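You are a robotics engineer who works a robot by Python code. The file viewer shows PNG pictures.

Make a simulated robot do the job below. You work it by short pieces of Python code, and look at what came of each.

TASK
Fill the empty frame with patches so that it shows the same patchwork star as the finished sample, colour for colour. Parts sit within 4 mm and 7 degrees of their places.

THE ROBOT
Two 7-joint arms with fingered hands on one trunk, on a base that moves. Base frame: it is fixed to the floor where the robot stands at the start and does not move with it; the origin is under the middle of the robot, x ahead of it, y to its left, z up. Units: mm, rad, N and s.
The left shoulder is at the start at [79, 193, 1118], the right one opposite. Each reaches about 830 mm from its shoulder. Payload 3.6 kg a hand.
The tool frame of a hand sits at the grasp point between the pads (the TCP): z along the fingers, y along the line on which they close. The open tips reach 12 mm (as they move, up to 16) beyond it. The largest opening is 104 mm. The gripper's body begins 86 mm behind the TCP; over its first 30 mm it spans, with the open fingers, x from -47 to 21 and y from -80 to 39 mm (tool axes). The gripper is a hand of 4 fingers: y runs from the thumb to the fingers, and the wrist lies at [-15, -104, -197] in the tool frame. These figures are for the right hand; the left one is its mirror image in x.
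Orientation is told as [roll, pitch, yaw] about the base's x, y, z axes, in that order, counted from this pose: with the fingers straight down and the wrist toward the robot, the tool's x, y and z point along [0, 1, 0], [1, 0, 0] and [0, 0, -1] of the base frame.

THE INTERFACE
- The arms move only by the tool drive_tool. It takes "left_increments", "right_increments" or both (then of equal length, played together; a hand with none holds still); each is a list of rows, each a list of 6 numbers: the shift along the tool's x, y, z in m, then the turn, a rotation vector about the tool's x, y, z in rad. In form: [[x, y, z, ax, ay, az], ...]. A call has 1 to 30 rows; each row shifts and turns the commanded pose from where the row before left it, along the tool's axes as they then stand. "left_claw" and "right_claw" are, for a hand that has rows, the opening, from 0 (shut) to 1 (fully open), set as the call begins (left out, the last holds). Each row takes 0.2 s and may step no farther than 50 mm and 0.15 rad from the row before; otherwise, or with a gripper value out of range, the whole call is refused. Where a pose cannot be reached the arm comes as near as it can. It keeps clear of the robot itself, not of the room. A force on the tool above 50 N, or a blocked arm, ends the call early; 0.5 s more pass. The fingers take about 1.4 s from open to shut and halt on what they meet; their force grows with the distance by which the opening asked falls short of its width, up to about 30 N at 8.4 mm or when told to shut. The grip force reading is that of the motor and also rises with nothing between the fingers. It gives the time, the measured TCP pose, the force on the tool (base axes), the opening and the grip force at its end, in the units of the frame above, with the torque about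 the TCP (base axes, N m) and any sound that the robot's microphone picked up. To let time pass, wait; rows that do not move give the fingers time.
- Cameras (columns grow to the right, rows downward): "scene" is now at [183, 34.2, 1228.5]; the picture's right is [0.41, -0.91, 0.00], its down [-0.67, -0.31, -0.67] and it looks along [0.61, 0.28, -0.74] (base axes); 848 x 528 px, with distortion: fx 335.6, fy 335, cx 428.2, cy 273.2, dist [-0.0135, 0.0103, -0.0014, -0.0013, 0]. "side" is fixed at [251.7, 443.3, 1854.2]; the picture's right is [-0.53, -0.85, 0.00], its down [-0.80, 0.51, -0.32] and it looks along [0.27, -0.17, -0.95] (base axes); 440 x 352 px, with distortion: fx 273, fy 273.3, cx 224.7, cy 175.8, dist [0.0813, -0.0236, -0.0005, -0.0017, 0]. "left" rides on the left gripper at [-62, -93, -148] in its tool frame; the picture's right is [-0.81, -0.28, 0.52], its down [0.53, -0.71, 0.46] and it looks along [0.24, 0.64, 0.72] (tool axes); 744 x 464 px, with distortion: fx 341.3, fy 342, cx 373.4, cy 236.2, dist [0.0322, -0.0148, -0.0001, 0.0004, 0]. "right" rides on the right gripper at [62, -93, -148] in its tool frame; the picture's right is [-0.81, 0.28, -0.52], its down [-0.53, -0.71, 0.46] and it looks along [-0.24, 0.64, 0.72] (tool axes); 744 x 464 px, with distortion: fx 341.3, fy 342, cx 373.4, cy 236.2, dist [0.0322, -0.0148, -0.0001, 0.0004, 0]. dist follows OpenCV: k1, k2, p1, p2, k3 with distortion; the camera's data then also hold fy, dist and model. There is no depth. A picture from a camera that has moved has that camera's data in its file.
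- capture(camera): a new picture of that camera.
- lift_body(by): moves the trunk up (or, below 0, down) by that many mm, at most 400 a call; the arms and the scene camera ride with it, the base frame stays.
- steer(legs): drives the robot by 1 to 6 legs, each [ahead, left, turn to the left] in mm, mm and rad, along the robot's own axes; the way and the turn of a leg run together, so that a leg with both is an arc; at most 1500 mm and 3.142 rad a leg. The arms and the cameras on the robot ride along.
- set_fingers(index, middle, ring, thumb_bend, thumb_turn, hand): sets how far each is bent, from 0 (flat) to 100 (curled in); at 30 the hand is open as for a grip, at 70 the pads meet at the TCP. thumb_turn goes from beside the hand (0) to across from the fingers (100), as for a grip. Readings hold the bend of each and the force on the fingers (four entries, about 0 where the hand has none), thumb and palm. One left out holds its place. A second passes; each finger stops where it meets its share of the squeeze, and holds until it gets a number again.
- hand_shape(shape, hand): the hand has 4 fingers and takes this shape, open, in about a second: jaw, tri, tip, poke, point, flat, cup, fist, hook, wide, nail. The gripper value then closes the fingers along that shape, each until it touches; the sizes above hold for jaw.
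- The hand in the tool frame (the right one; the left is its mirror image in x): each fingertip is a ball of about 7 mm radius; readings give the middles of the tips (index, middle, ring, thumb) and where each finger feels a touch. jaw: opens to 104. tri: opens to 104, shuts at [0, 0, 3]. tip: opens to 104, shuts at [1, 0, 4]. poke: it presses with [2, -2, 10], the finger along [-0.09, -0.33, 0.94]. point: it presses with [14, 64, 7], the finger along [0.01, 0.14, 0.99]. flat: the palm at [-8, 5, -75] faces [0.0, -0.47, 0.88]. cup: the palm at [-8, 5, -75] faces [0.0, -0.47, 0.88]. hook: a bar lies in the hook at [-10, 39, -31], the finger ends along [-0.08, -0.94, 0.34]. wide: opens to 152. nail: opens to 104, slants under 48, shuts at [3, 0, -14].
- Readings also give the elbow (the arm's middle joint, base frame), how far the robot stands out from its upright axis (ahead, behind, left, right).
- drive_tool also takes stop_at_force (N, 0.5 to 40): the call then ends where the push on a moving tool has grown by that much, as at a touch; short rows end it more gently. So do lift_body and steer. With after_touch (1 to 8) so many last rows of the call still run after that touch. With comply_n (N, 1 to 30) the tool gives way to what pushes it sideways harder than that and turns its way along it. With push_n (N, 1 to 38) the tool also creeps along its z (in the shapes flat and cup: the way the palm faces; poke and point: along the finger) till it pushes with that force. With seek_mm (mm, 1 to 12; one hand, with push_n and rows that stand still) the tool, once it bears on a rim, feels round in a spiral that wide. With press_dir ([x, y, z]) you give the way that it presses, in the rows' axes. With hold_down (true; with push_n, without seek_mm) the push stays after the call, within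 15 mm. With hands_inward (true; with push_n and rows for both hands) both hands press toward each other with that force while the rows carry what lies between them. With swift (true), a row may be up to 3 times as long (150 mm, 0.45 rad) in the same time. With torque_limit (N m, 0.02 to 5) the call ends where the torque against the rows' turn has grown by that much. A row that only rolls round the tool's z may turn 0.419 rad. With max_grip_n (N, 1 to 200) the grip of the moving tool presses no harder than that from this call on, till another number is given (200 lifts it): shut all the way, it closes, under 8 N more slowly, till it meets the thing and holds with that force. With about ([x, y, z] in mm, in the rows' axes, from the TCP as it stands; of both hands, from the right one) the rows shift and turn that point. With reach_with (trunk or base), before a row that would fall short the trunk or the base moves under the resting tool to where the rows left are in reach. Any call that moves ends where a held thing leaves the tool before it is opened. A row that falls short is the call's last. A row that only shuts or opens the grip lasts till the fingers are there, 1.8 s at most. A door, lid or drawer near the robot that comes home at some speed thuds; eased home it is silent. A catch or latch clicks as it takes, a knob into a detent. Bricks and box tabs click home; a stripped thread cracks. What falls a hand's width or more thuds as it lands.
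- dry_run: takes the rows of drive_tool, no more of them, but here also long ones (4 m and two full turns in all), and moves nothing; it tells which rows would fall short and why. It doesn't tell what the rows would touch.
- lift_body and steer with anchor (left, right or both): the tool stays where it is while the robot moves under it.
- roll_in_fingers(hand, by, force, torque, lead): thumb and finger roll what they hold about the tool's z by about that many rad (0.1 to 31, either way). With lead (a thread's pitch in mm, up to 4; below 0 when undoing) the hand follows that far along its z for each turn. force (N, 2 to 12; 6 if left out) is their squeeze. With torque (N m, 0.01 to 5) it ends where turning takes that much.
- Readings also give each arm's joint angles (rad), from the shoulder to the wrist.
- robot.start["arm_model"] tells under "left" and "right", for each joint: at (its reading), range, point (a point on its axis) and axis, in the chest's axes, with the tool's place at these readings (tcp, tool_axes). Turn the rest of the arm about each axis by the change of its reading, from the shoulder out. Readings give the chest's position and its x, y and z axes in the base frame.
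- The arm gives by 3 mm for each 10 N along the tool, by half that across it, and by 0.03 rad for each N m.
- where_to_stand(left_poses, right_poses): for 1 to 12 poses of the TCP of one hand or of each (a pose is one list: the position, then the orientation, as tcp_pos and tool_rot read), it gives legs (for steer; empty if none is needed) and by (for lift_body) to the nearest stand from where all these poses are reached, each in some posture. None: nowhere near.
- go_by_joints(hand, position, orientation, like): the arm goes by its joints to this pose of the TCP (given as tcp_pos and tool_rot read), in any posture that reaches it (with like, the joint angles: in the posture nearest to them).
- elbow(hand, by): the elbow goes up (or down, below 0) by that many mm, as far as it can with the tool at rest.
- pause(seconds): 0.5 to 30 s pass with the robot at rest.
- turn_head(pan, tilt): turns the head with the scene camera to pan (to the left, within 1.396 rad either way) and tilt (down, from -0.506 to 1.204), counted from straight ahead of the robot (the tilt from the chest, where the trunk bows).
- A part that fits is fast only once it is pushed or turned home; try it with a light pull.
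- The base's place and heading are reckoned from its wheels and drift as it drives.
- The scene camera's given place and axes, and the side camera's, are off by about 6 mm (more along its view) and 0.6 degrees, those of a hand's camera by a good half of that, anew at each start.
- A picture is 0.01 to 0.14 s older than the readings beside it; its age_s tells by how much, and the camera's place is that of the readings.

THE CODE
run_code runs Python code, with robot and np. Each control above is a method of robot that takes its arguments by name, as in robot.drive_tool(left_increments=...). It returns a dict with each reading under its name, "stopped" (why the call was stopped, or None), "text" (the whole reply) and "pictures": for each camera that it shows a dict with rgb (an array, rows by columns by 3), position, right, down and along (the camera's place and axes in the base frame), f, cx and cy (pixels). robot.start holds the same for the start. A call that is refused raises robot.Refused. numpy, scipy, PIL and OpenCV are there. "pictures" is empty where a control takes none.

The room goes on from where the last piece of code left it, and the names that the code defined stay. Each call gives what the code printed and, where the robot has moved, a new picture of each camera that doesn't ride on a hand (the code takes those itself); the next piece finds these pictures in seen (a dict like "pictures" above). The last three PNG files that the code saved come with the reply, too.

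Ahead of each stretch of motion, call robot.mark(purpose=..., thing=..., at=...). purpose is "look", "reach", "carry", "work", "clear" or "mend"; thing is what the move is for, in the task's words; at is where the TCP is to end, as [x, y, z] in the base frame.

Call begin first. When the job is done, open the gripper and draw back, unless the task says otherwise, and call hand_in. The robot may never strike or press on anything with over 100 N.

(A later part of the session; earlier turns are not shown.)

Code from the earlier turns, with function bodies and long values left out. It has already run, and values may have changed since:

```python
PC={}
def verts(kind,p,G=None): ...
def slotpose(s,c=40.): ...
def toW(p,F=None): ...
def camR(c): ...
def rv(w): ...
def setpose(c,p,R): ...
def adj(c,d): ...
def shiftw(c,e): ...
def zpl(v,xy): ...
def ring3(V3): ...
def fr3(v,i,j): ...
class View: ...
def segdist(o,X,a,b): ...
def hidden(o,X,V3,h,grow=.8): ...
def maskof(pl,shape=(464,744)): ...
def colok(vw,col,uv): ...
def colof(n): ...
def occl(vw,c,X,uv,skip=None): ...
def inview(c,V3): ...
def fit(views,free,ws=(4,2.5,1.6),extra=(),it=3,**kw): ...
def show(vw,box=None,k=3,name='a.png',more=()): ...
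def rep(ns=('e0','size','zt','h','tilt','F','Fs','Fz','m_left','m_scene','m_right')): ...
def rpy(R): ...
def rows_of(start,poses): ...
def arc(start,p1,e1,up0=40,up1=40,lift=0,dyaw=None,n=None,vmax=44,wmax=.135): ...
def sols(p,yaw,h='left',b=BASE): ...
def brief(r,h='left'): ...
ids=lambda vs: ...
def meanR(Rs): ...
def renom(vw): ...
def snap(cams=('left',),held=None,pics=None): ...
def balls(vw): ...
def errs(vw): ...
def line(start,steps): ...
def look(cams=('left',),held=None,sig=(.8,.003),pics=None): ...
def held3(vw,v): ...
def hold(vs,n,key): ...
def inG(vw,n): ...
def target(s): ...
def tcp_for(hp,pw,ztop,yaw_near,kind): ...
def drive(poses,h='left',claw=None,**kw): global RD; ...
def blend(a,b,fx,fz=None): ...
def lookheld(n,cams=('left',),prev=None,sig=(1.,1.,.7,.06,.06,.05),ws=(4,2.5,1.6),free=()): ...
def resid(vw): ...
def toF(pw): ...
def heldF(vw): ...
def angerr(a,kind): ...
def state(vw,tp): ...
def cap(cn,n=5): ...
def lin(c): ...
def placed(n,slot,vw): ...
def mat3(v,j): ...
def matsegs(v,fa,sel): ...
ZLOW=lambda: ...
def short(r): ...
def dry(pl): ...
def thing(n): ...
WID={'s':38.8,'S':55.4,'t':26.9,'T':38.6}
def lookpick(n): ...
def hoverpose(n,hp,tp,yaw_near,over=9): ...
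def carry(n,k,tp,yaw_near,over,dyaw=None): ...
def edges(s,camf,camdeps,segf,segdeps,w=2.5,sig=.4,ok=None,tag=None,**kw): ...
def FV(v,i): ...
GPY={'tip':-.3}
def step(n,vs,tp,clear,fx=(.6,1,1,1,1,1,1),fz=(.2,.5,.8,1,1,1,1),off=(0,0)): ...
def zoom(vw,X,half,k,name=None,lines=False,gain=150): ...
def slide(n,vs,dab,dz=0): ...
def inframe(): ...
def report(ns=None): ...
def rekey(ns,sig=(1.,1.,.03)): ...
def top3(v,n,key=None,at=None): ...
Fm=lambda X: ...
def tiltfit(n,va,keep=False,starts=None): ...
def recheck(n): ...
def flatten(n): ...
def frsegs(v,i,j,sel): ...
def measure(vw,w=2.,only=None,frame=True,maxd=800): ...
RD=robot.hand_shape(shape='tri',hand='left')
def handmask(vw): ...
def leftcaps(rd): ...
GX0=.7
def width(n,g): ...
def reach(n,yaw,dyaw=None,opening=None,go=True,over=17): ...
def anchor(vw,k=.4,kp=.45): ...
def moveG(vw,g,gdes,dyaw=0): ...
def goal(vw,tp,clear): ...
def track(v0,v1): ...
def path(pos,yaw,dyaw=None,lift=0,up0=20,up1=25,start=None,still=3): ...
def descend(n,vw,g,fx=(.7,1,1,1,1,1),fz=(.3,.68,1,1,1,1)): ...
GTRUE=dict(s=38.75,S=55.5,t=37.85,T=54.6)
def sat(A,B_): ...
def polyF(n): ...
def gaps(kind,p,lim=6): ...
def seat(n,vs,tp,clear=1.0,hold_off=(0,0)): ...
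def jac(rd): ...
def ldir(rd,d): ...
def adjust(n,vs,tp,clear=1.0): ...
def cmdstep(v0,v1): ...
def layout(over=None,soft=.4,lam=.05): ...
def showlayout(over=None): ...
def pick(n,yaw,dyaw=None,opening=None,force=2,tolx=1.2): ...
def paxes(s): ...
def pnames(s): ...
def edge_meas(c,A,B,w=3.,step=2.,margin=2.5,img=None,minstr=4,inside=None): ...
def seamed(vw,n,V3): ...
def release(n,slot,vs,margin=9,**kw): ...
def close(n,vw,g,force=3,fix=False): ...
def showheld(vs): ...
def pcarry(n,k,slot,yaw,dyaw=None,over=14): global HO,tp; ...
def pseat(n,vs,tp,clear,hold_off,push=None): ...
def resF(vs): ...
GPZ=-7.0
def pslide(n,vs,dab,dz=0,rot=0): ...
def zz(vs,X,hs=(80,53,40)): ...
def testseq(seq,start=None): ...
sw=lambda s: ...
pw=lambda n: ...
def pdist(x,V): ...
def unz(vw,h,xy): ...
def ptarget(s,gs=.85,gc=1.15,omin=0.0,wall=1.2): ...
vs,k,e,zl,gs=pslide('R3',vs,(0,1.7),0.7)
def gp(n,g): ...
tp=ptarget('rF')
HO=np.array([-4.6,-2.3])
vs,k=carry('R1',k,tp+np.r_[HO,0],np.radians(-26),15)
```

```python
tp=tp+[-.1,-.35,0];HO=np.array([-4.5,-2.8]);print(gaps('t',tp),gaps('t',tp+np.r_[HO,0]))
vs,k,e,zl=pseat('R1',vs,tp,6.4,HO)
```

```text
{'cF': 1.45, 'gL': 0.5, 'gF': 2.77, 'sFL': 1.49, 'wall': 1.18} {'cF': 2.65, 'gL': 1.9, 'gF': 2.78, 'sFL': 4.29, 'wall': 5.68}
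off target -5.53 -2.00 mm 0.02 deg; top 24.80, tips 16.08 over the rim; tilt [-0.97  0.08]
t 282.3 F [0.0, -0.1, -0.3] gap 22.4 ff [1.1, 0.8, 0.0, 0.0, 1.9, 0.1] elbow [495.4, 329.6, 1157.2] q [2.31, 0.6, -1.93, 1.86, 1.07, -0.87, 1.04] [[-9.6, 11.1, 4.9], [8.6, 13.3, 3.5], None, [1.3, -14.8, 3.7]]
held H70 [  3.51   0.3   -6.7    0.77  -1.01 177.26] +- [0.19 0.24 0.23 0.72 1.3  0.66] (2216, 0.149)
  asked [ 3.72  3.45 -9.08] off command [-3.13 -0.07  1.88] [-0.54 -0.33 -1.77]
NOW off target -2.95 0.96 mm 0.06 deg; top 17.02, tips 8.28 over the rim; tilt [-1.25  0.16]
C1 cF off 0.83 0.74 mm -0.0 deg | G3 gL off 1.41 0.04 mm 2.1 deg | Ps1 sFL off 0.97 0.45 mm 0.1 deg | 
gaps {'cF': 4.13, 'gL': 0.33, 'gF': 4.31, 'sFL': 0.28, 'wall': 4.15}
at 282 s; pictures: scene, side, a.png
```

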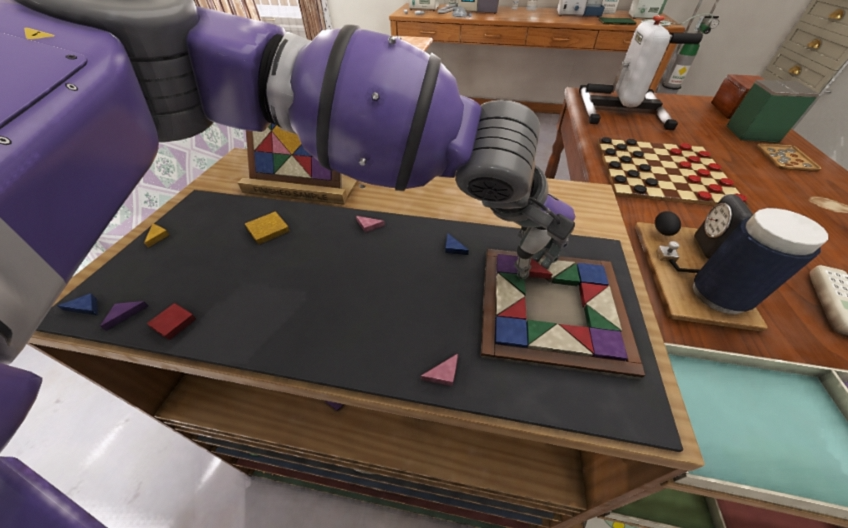

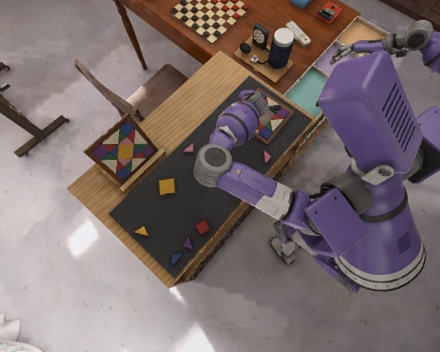

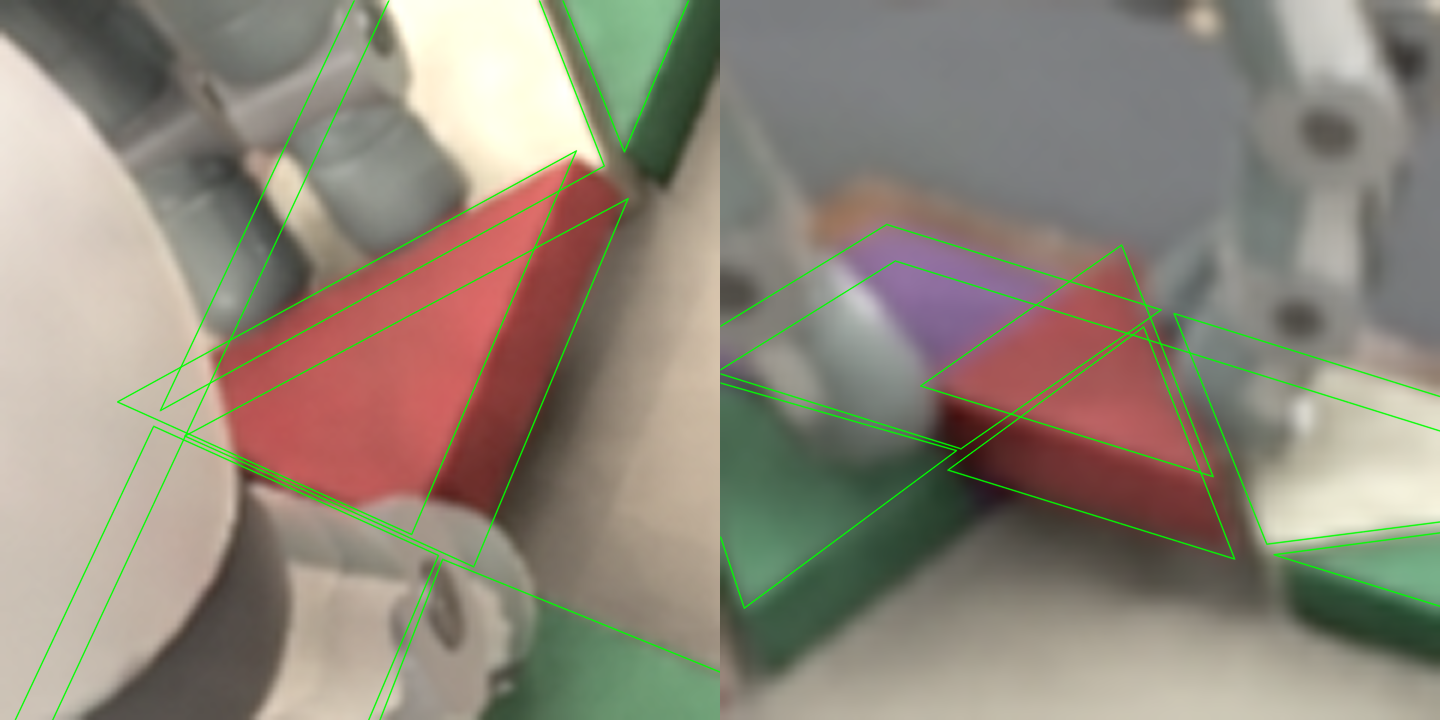

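```python
def padjust(n,vs,tp,clear):
    tg=goal(vs[0],tp,clear);r=drive([tg]*4);print(short(r),r.get('left_touch'))
    V=verts(PC[n]['kind'],tp,GTRUE);near=[m for m in inframe() if sat(V,polyF(m))<2.5];ks=rekey(near,(.4,.4,.01))
    v2,k=lookheld(n,('left','right','scene'),free=ks);track(vs[0],v2[0]);print('NOW ',end='');e,zl=state(v2[0],tp);anchor(v2[0],.3,.35);report(near)
    gs=gaps(PC[n]['kind'],heldF(v2[0])[0]);print('gaps',gs);showheld(v2);return v2,k,e,zl,gs
vs,k,e,zl,gs=padjust('R1',vs,tp+[.2,0,0],6.3)
```

```text
off target -3.15 0.96 mm 0.06 deg; top 17.02, tips 8.28 over the rim; tilt [-1.25  0.16]
t 283.2 F [-0.1, 0.0, -0.3] gap 22.4 ff [1.1, 0.8, 0.0, 0.1, 1.9, 0.0] elbow [497.1, 331.5, 1157.7] q [2.31, 0.6, -1.94, 1.85, 1.08, -0.87, 1.04] [[-8.0, 12.3, 5.1], [8.6, 12.5, 4.5], None, [0.7, -14.8, 4.7]]
held H71 [  3.72   0.29  -6.79   1.36  -1.24 177.29] +- [0.18 0.23 0.23 0.7  1.33 0.67] (2234, 0.144)
  asked [ 1.57  0.06 -0.95] off command [-1.39  0.92  0.9 ] [-0.01 -0.26 -1.34]
NOW off target -0.86 1.16 mm 0.07 deg; top 15.85, tips 7.20 over the rim; tilt [-1.83 -0.14]
C1 cF off 0.82 0.77 mm -0.0 deg | G3 gL off 1.34 0.35 mm 2.4 deg | Ps1 sFL off 1.05 0.54 mm 0.2 deg | 
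gaps {'cF': 2.63, 'gL': 0.59, 'gF': 3.14, 'sFL': 0.13, 'wall': 1.86}
at 283 s; pictures: scene, side, a.png
```

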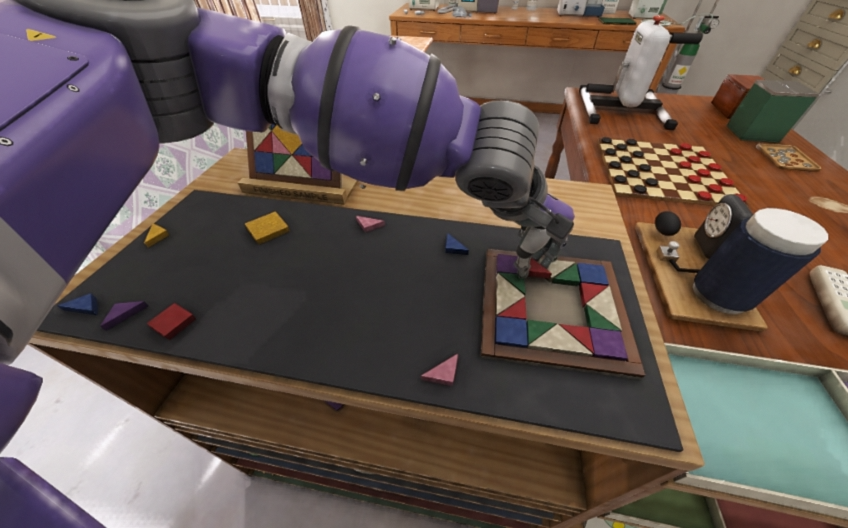

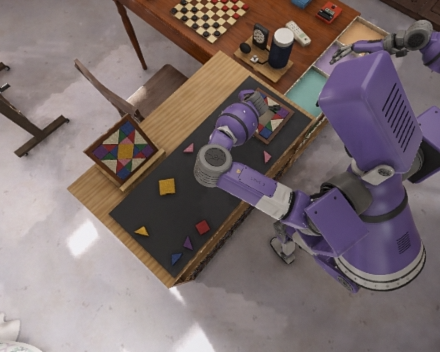

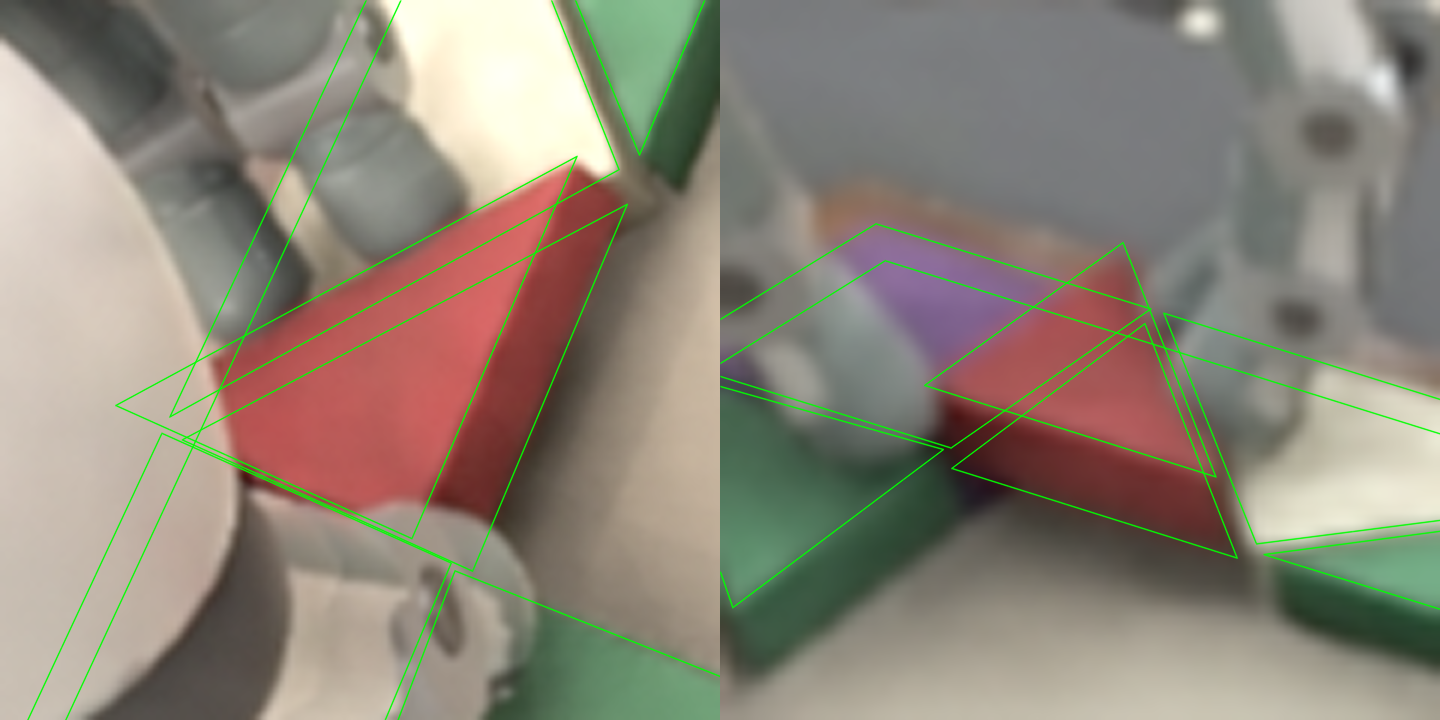

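```python
va=release('R1','rF',vs);report()
```

```text
t 285.5 F [-0.5, 0.5, 0.5] gap 34.1 ff [0.1, 0.0, 0.0, 0.1, 0.0, 0.1] elbow [496.7, 332.8, 1168.1] q [2.35, 0.6, -1.91, 1.86, 1.14, -0.9, 1.01]
(2252, 0.129)
drop moved it [-1.49 -0.64] hand axes [-0.67 -1.47] -2.1 deg sd [0.06 0.1  0.19]
C1 cF off 0.87 0.61 mm 0.0 deg | G3 gL off 1.09 0.41 mm 2.4 deg | G4 gF off -0.34 0.15 mm 0.2 deg | Ps1 sFL off 1.00 0.95 mm 0.2 deg | R1 rF off -1.85 1.07 mm -2.1 deg | 
C1 cF off 0.87 0.61 mm 0.0 deg | C2 cN off -0.34 1.21 mm -0.4 deg | C3 cR off -0.46 -0.78 mm 0.2 deg | C4 cL off -0.07 0.76 mm -0.1 deg | G1 gN off 0.78 0.38 mm -0.2 deg | G2 gR off -0.79 -0.88 mm 0.0 deg | G3 gL off 1.09 0.41 mm 2.4 deg | G4 gF off -0.34 0.15 mm 0.2 deg | R1 rF off -1.85 1.07 mm -2.1 deg | R2 rN off 0.21 1.00 mm 0.8 deg | R3 rR off -1.81 0.82 mm -0.0 deg | R4 rL off -0.26 0.00 mm 0.7 deg | Ps1 sFL off 1.00 0.95 mm 0.2 deg | Ps2 sNR off -0.15 1.26 mm 0.3 deg | Bs1 sNL off -0.72 0.69 mm 0.8 deg | Bs2 sFR off -0.03 -0.44 mm 0.3 deg |
at 286 s; pictures: scene, side, a.png
```

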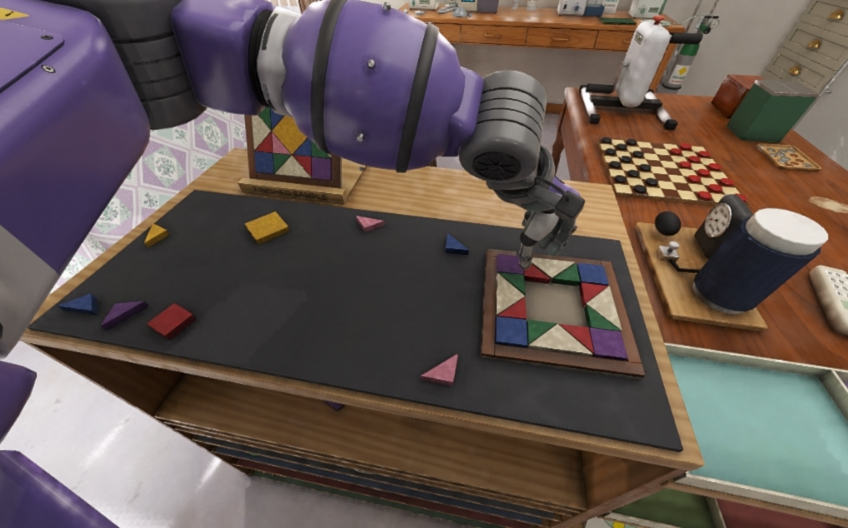

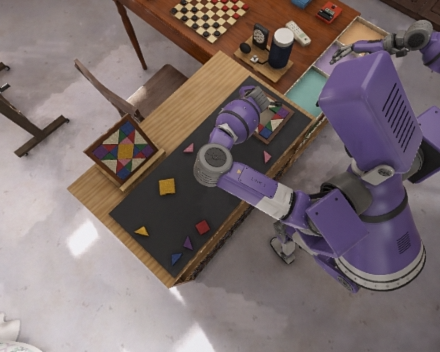

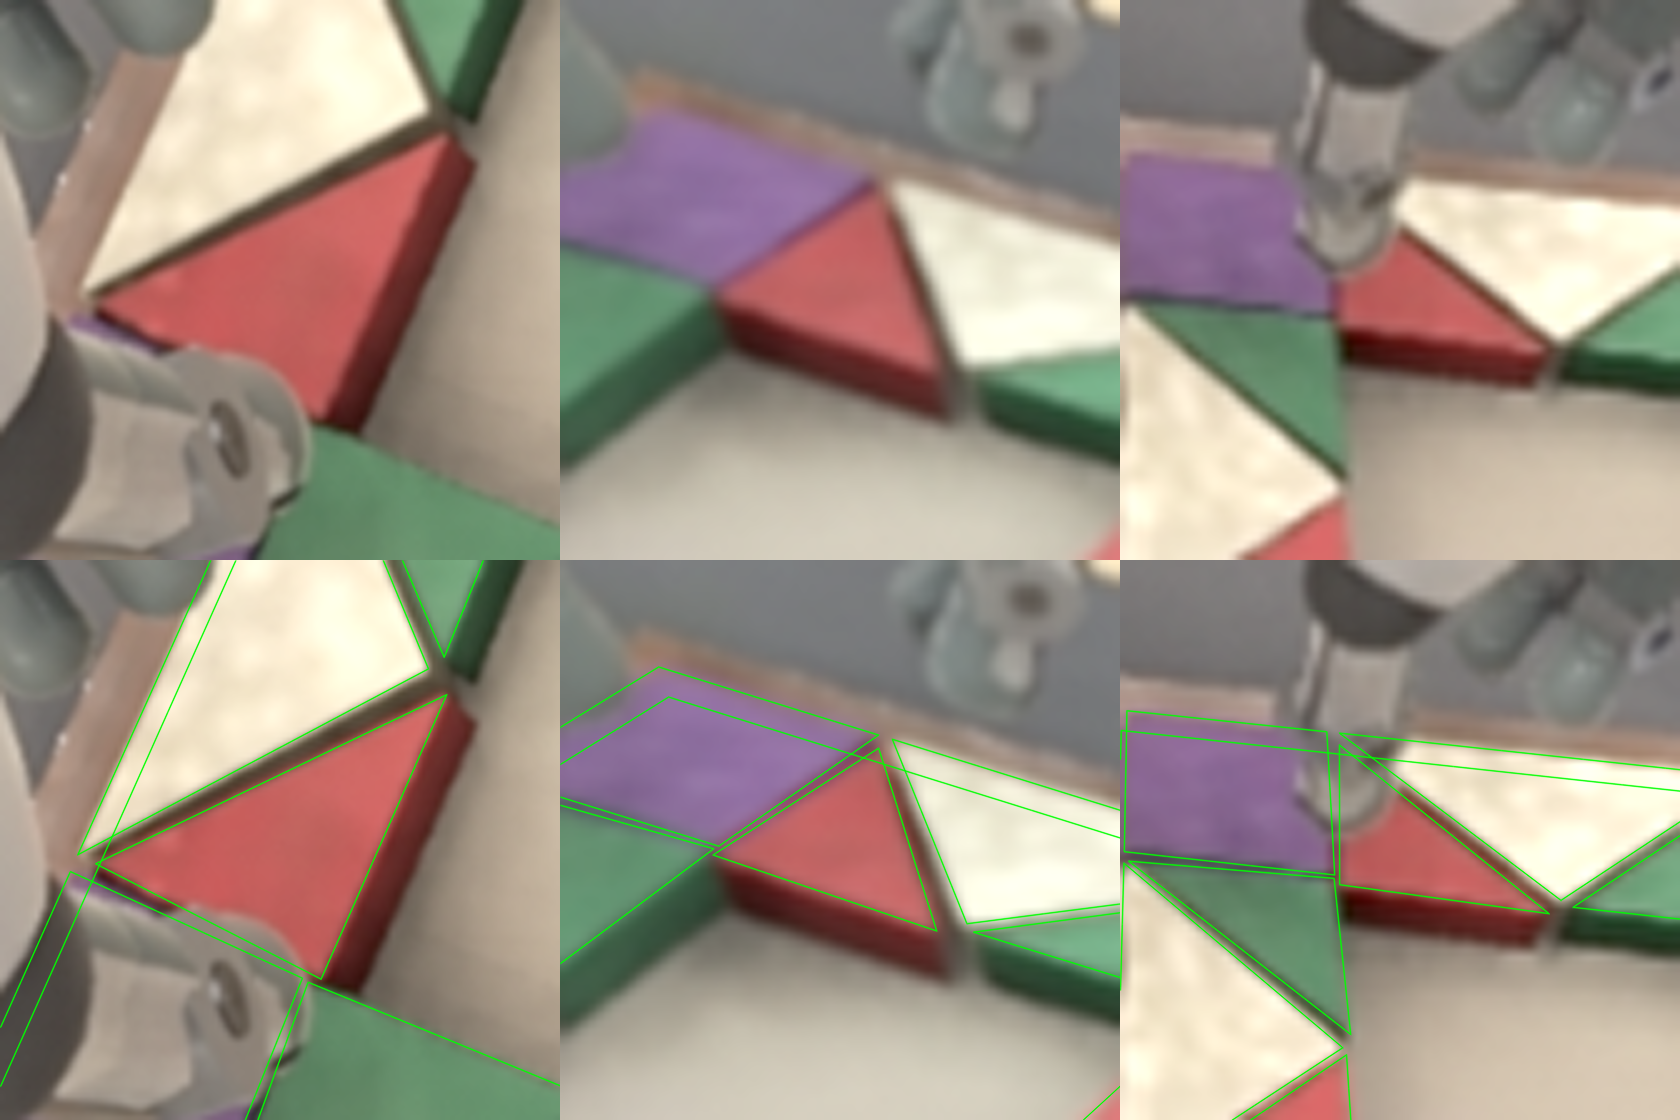

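```python
vs,k=pick('K1',np.radians(13),tolx=0.8)
```

```text
14 every row is in reach
t 288.4 F [-0.9, -0.2, -0.1] gap 35.3 ff [0.0, 0.0, 0.1, 0.1, 0.1, 0.0] elbow [359.7, 451.5, 1141.0] q [2.37, 1.19, -2.02, 1.88, 1.02, -0.95, 1.08] [[-9.0, 26.7, 5.3], [9.0, 26.2, 4.2], [25.1, -7.2, -54.6], [-0.1, -26.3, 3.1]]
K1 in hand axes [  3.44  -0.59 -23.6 ] turn -179.5 (166, 0.078) sd [0.08 0.15 0.12]
true-cmd [ 0.45  0.26 -0.41] [-6.33 -2.07 -6.49] | true-read [ 0.37 -0.91  0.4 ] [-2.33  0.93 -0.54] | true-cam [-0.74 -0.12 -0.37] [-1.32  3.32  0.12]
t 289.7 F [0.4, 0.3, 0.0] gap 35.3 ff [0.0, 0.1, 0.1, 0.0, 0.0, 0.1] elbow [361.9, 448.9, 1135.3] q [2.33, 1.18, -2.02, 1.87, 0.98, -0.92, 1.11]
K1 in hand axes [ 2.89  0.59 -6.68] turn -179.5 (159, 0.096) sd [0.1  0.13 0.13]
  asked [ -0.22  -0.   -16.82] off command [ 1.27 -0.71 -0.32] [-4.72 -1.32 -4.8 ]
  miss [-1.1   1.29  0.32]
t 290.6 F [-0.3, 0.9, 0.9] gap 35.3 ff [0.0, 0.0, 0.0, 0.1, 0.1, 0.0] elbow [361.2, 449.5, 1137.0] q [2.33, 1.18, -2.02, 1.87, 0.98, -0.93, 1.11]
K1 in hand axes [ 3.92  1.06 -7.79] turn -179.5 (159, 0.091) sd [0.09 0.13 0.11]
  asked [-0.63  0.59  0.15] off command [ 0.32 -1.63  0.79] [-2.74 -0.58 -2.28]
  miss [-0.07  1.76 -0.79]
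t 291.5 F [0.5, 0.2, -0.5] gap 35.3 ff [0.0, 0.0, 0.1, 0.0, 0.0, 0.0] elbow [361.9, 452.2, 1135.2] q [2.33, 1.18, -2.02, 1.87, 0.98, -0.92, 1.11]
K1 in hand axes [ 4.4  -1.03 -6.7 ] turn -179.4 (160, 0.084) sd [0.08 0.14 0.1 ]
  asked [-0.25  0.76 -0.36] off command [-0.54  0.31 -0.32] [-2.12 -0.13 -1.4 ]
  miss [ 0.41 -0.33  0.3 ]
t 292.6 F [-0.4, 0.2, 0.3] gap 23.0 ff [1.9, 0.7, 0.0, 0.1, 2.6, 0.1] elbow [361.9, 452.2, 1135.2] q [2.33, 1.18, -2.02, 1.87, 0.98, -0.92, 1.11] [[-8.6, 17.4, 4.7], [9.6, 18.5, 3.8], [25.3, -6.9, -56.9], [0.1, -21.8, 3.2]] [[-9.6, 12.1, 3.6], [9.0, 11.6, 3.9], None, [0.2, -16.2, 3.7]]
held H72 [   3.41   -0.97   -6.67    0.05   -0.05 -182.19] +- [0.21 0.17 0.25 0.45 0.44 0.45] (148, 0.09)
at 293 s; pictures: scene, side, b.png
```

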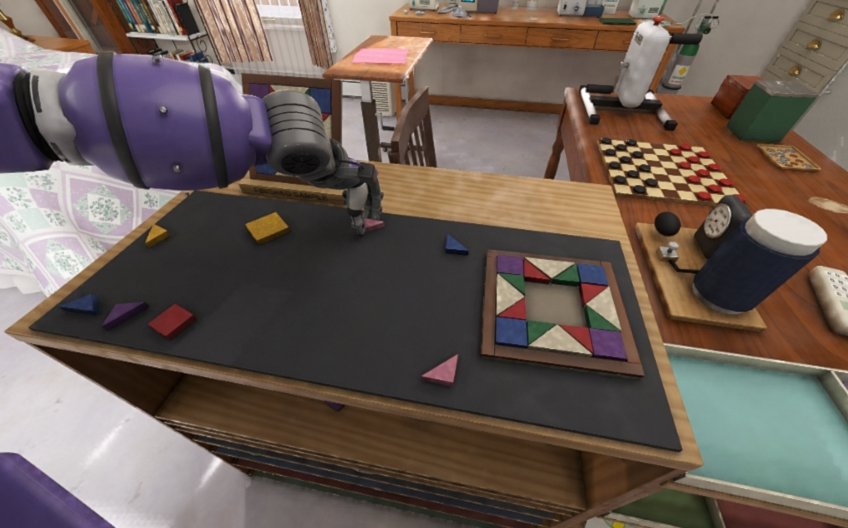

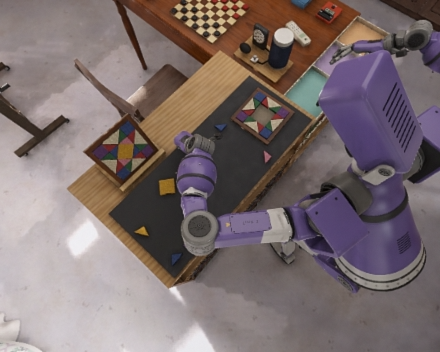

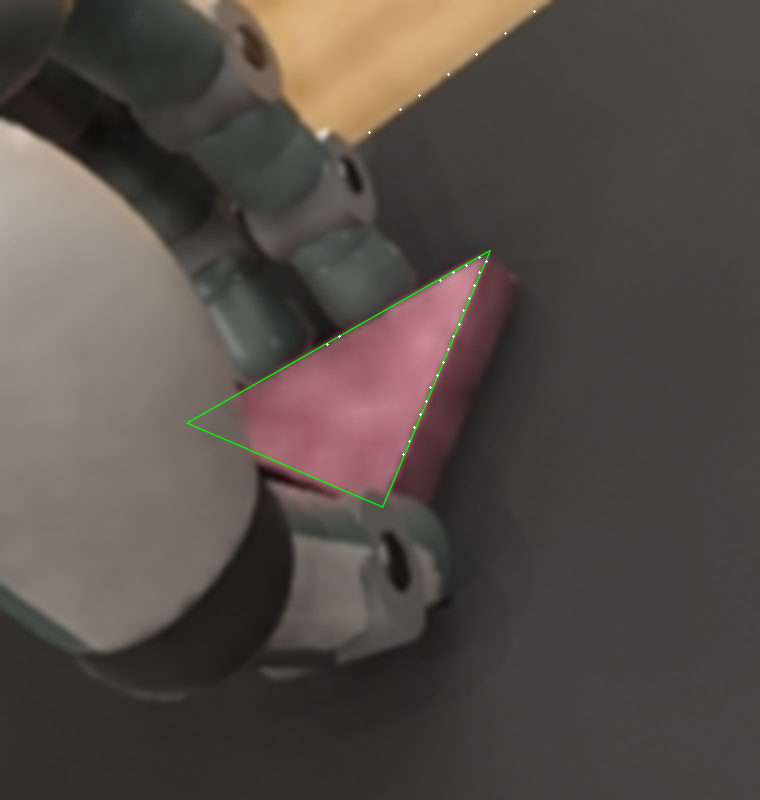

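```python
def icarry(n,k,slot,yaw,dyaw=None,over=15,out=.55,ho=3.5):
    global tp,HO,SG
    SG=np.sign(slotpose(slot)[:2]);tp=slotpose(slot)+np.r_[SG*out,0];HO=-SG*ho
    print('target gaps',gaps('t',tp),'held off',gaps('t',tp+np.r_[HO,0]))
    vs,k=carry(n,k,tp+np.r_[HO,0],np.radians(yaw),over,dyaw)
    if vs: state(vs[0],tp);anchor(vs[0]);show(vs[0],(270,170,520,420),3,'b.png');showheld(vs)
    return vs,k
vs,k=icarry('K1',k,'iNL',-26)
```

```text
target gaps {'cN': 1.68, 'cL': 2.62, 'gN': 0.05, 'gL': 3.53, 'rN': 1.07, 'rL': 0.74, 'sNL': 1.77} held off {'cN': 4.94, 'cL': 5.35, 'gN': 3.56, 'gL': 3.77, 'rN': 4.52, 'rL': 4.27, 'sNL': 5.32}
16 every row is in reach
t 295.9 F [-0.4, 0.4, 0.0] gap 22.6 ff [1.8, 0.7, 0.0, 0.0, 2.5, 0.1] elbow [496.3, 330.4, 1165.1] q [2.34, 0.59, -1.92, 2.11, 0.97, -1.01, 1.28] [[-9.0, 11.8, 3.6], [9.0, 11.6, 4.0], None, [-0.4, -14.8, 3.1]]
held H73 [   3.22   -0.8    -6.38    0.68    1.99 -180.11] +- [0.15 0.25 0.2  0.53 1.07 0.52] (1636, 0.118)
off target 4.40 -4.79 mm 2.22 deg; top 23.19, tips 14.15 over the rim; tilt [ 1.08 -2.08]
at 296 s; pictures: scene, side, b.png, a.png
```

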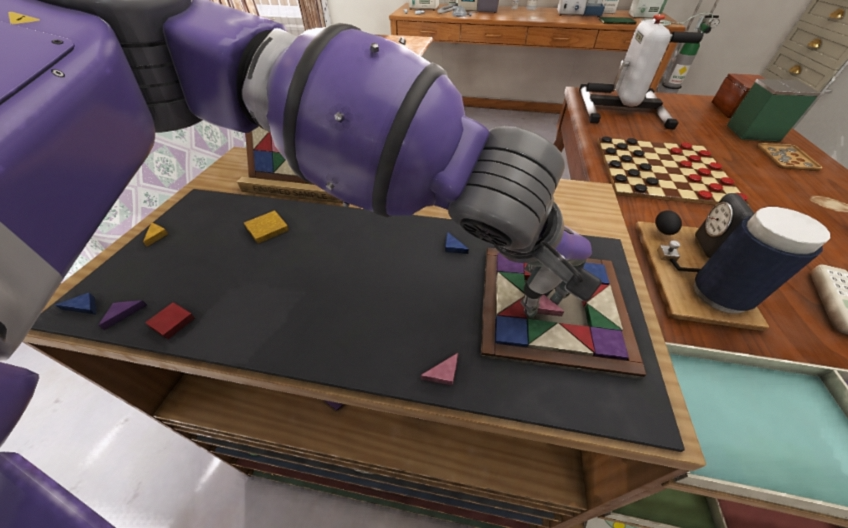

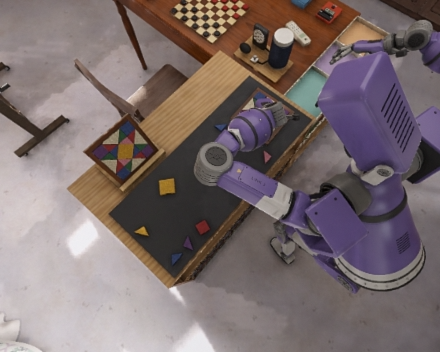

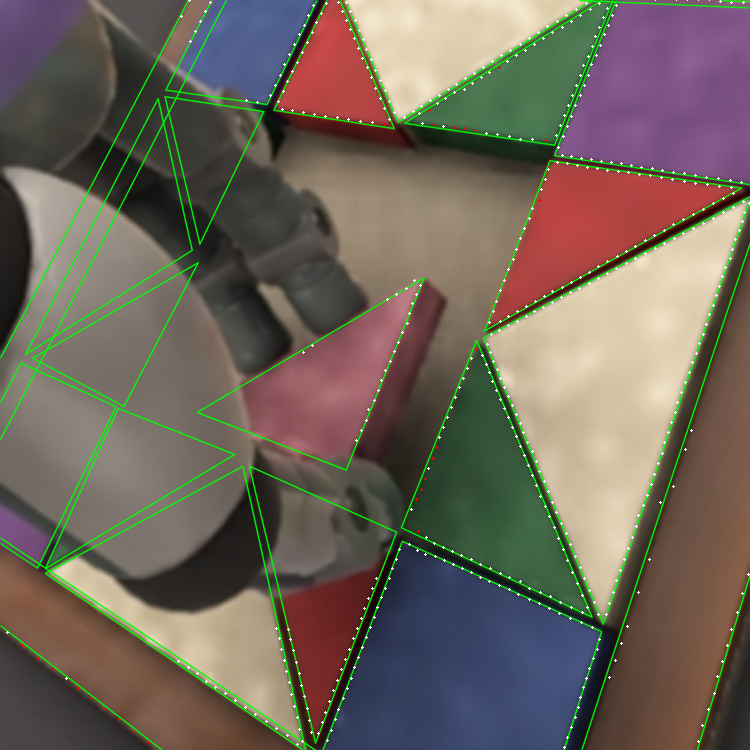

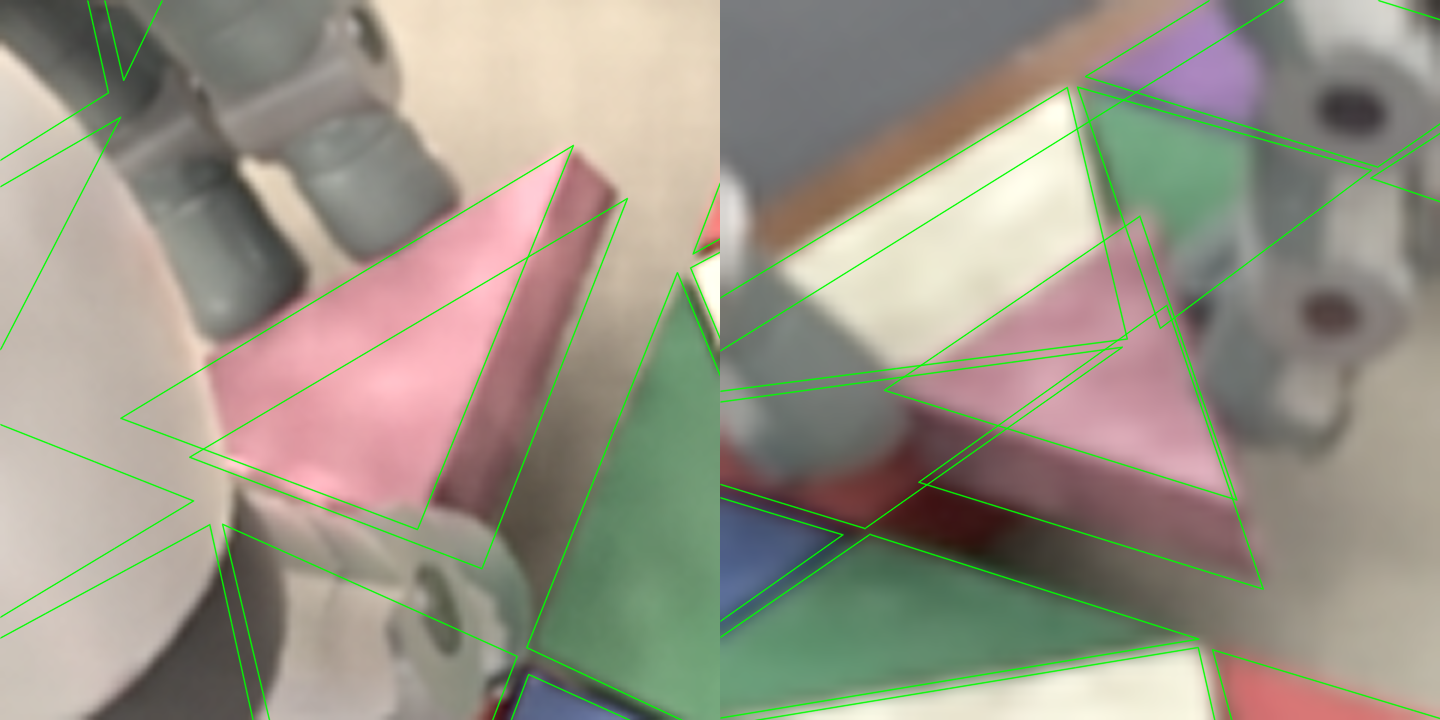

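```python
vs,k,e,zl=pseat('K1',vs,tp,6.2,HO*.85,push=SG*1.35)
```

```text
off target 4.40 -4.79 mm 2.22 deg; top 23.19, tips 14.15 over the rim; tilt [ 1.08 -2.08]
t 297.8 F [0.3, 0.6, 0.4] gap 22.6 ff [1.9, 0.7, 0.0, 0.1, 3.1, 0.0] elbow [496.1, 332.6, 1161.1] q [2.31, 0.61, -1.94, 2.12, 0.93, -0.98, 1.26] [[-8.4, 11.8, 4.5], [8.8, 11.8, 4.0], None, [-1.4, -16.1, 3.6]]
held H74 [   3.44   -1.25   -5.93    1.4     2.64 -179.43] +- [0.24 0.26 0.27 0.85 1.56 0.94] (1615, 0.122)
  asked [-4.86  2.57 -8.42] off command [ 0.72  0.39 -0.48] [2.19 2.46 5.86]
NOW off target 0.66 -0.32 mm 0.97 deg; top 15.22, tips 5.73 over the rim; tilt [ 0.93 -3.13]
C2 cN off -0.48 1.10 mm -0.5 deg | G1 gN off 0.62 0.24 mm -0.1 deg | R2 rN off 0.01 0.88 mm 0.5 deg | R4 rL off -0.01 0.12 mm 0.6 deg | Bs1 sNL off -0.82 0.32 mm 0.7 deg | 
gaps {'cN': 2.66, 'cL': 2.24, 'gN': 0.69, 'gL': 3.27, 'rN': 2.21, 'rL': 1.15, 'sNL': 1.9}
at 298 s; pictures: scene, side, a.png
```

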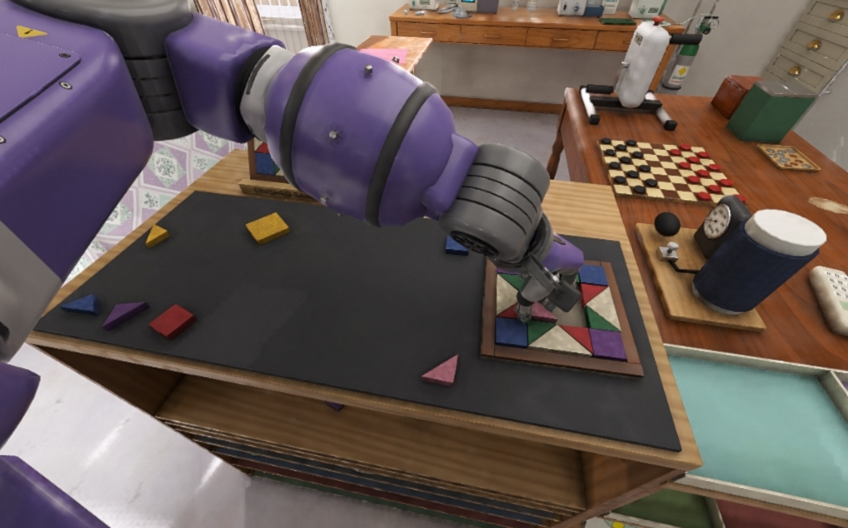

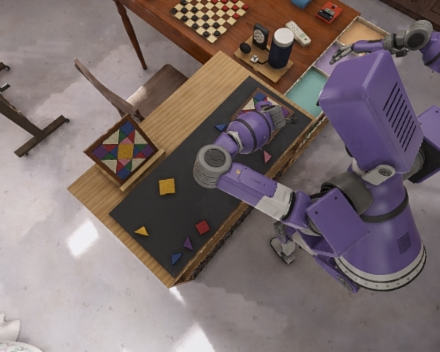

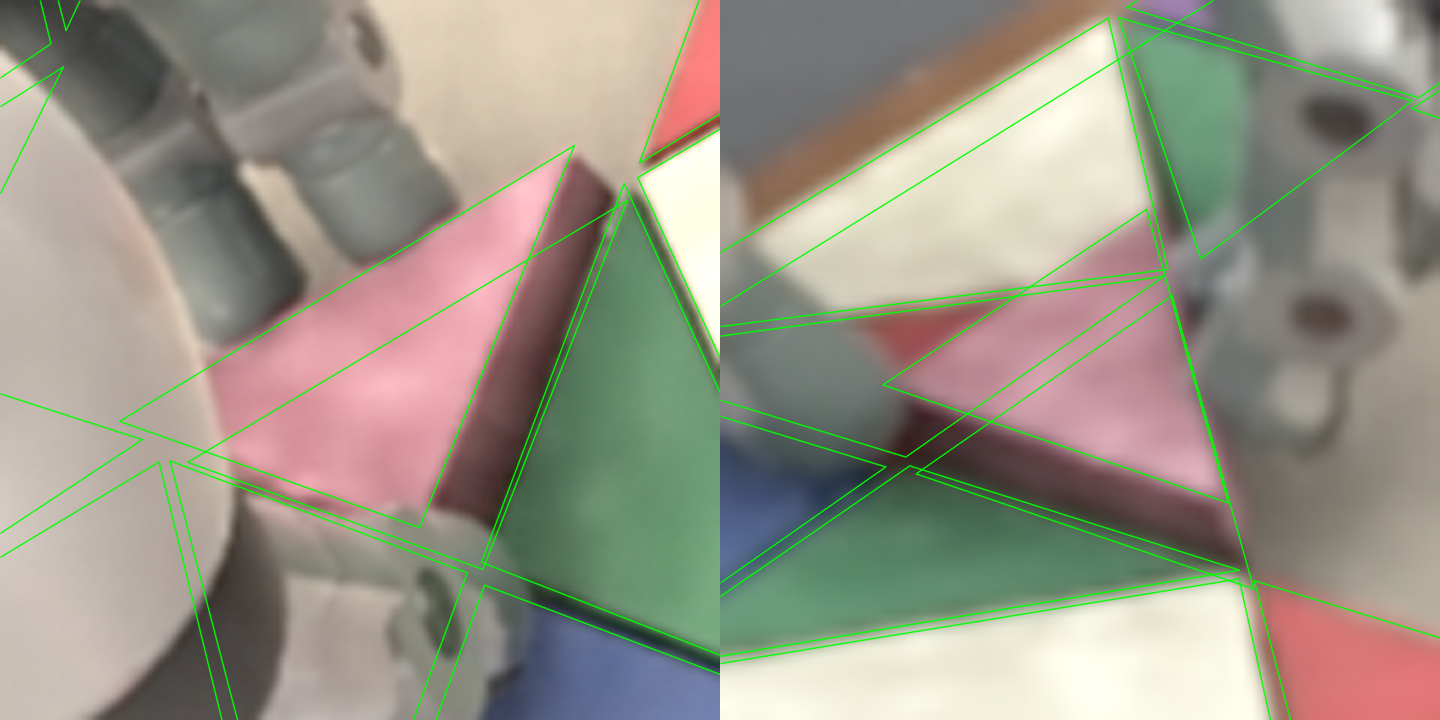

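```python
va=release('K1','iNL',vs)
```

```text
t 300.0 F [-0.6, -0.2, 0.5] gap 35.9 ff [0.1, 0.0, 0.1, 0.0, 0.1, 0.0] elbow [490.7, 335.5, 1172.9] q [2.36, 0.62, -1.91, 2.13, 1.01, -1.0, 1.22]
(1592, 0.11)
drop moved it [-0.74 -1.03] hand axes [ 0.2  -1.25] -1.8 deg sd [0.06 0.1  0.19]
C2 cN off -0.36 1.01 mm -0.5 deg | C4 cL off 0.27 0.25 mm -0.0 deg | G1 gN off 0.92 0.08 mm -0.1 deg | G3 gL off 1.09 0.41 mm 2.4 deg | R2 rN off 0.10 0.82 mm 0.5 deg | R4 rL off -0.09 0.05 mm 0.6 deg | Bs1 sNL off -0.77 0.26 mm 0.8 deg | K1 iNL off -0.64 -0.80 mm -0.9 deg |
at 300 s; pictures: scene, side, a.png
```

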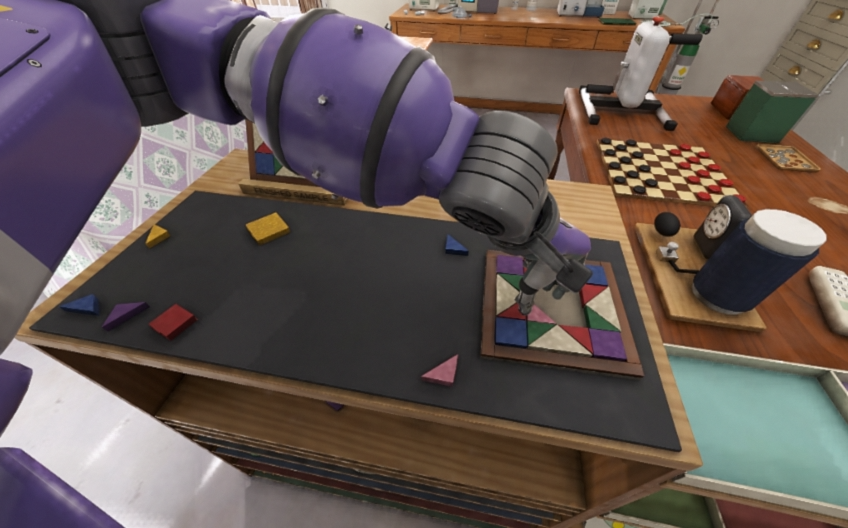

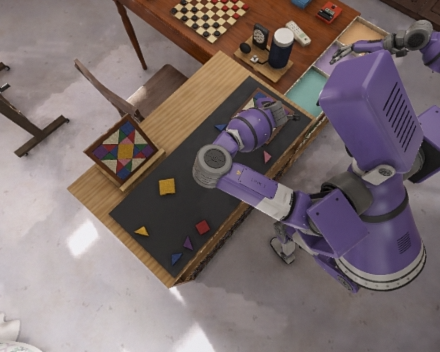

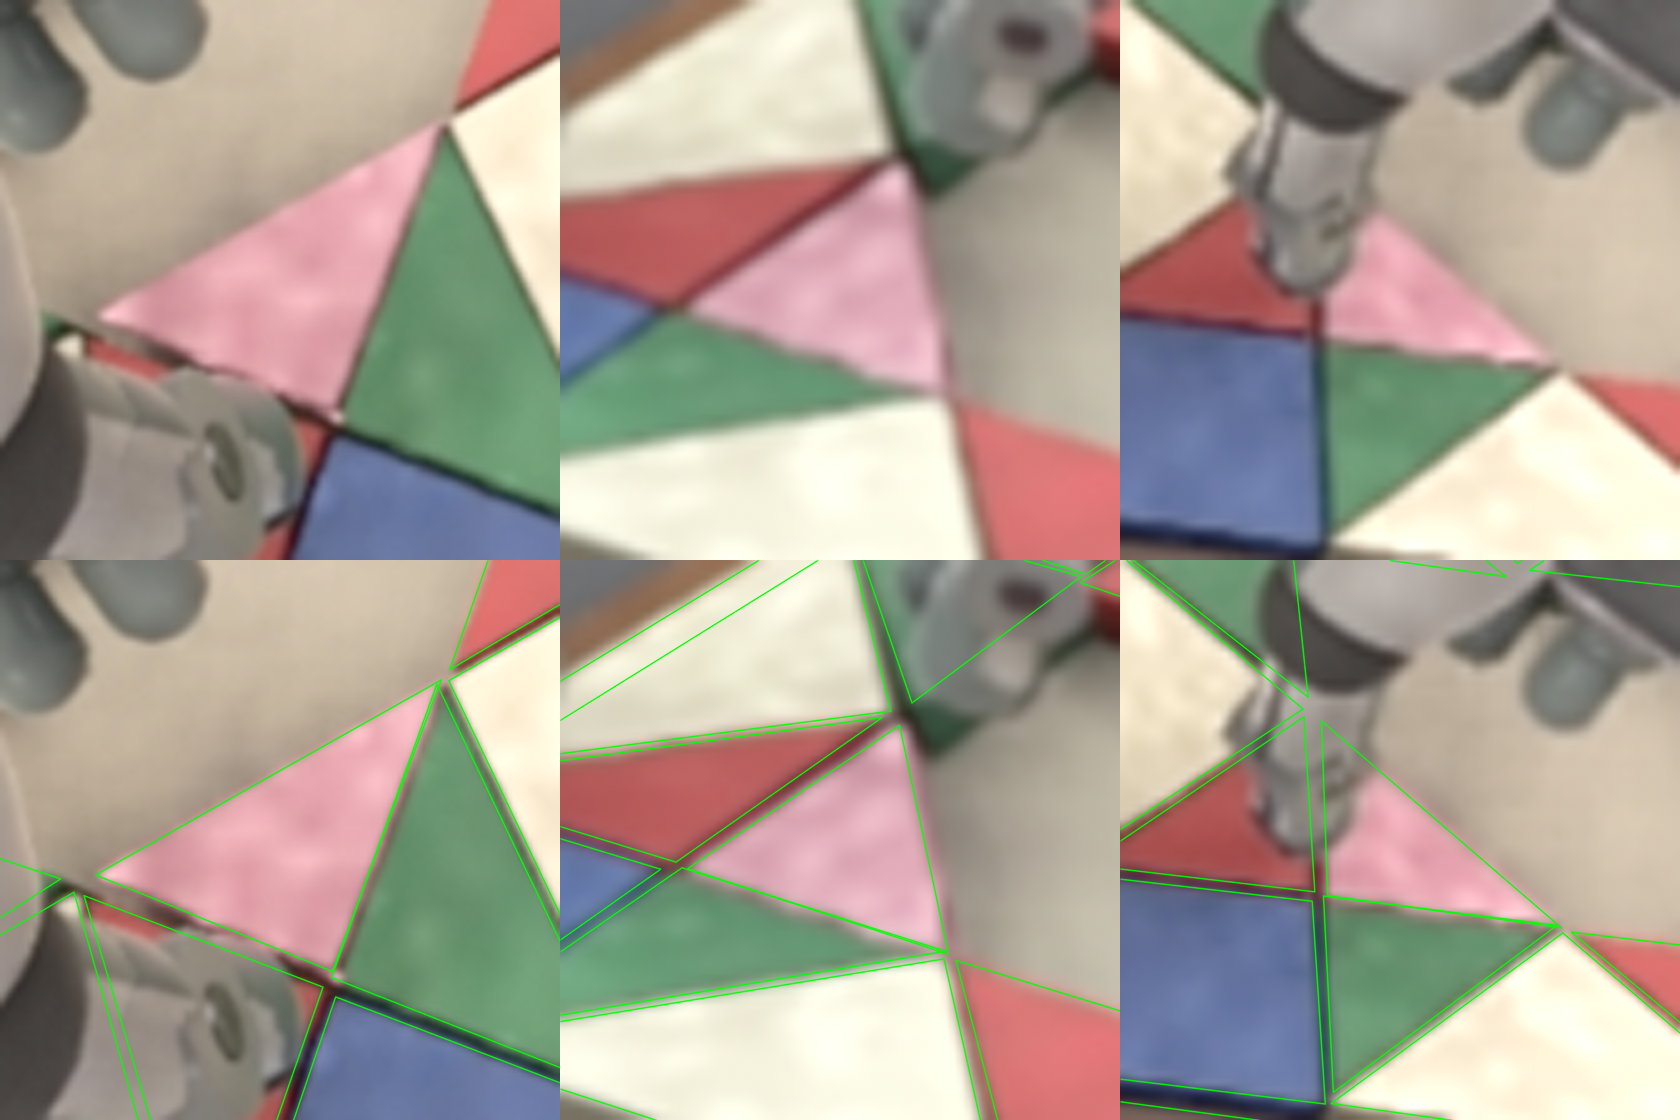

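```python
vs,k=pick('B1',np.radians(-25),tolx=0.9)
```

```text
12 every row is in reach
t 302.6 F [0.0, 0.1, 0.1] gap 38.1 ff [0.0, 0.1, 0.0, 0.1, 0.0, 0.1] elbow [428.0, 404.7, 1158.0] q [2.37, 0.91, -2.02, 1.83, 1.3, -0.72, 0.58] [[-8.9, 27.4, 4.3], [8.8, 25.7, 3.9], [24.6, -6.5, -55.0], [0.2, -26.4, 3.2]]
B1 in hand axes [  4.28  -1.16 -24.47] turn -180.0 (868, 0.207) sd [0.05 0.04 0.08]
true-cmd [0.07 0.35 0.5 ] [ 3.8   3.93 -1.52] | true-read [-0.75 -1.3   1.13] [ 1.8  -0.07 -2.85] | true-cam [-0.82 -1.11  1.18] [2.62 2.85 0.05]
t 303.9 F [0.2, -1.1, 0.0] gap 38.1 ff [0.0, 0.0, 0.1, 0.0, 0.1, 0.0] elbow [433.7, 405.9, 1147.9] q [2.33, 0.91, -2.02, 1.83, 1.25, -0.69, 0.61]
B1 in hand axes [ 4.51 -0.4  -7.12] turn -179.9 (785, 0.214) sd [0.05 0.04 0.07]
  asked [  0.06  -0.22 -17.22] off command [-0.6  -0.08  0.14] [ 1.38  2.69 -0.66]
  miss [ 0.53  0.3  -0.12]
t 305.0 F [0.5, -0.6, 0.4] gap 23.9 ff [0.5, 1.0, 0.0, 0.1, 1.5, 0.0] elbow [433.7, 405.9, 1147.9] q [2.33, 0.91, -2.02, 1.83, 1.25, -0.69, 0.61] [[-8.4, 22.2, 4.5], [8.7, 19.2, 3.7], [24.9, -6.6, -57.2], [-0.6, -20.4, 3.8]] [[-9.3, 13.6, 4.2], [7.8, 12.8, 3.1], None, [-2.4, -13.2, 3.6]]
held H75 [   5.1    -0.76   -7.14   -0.04   -0.   -176.72] +- [0.22 0.17 0.25 0.45 0.44 0.45] (775, 0.223)
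at 305 s; pictures: scene, side, b.png
```

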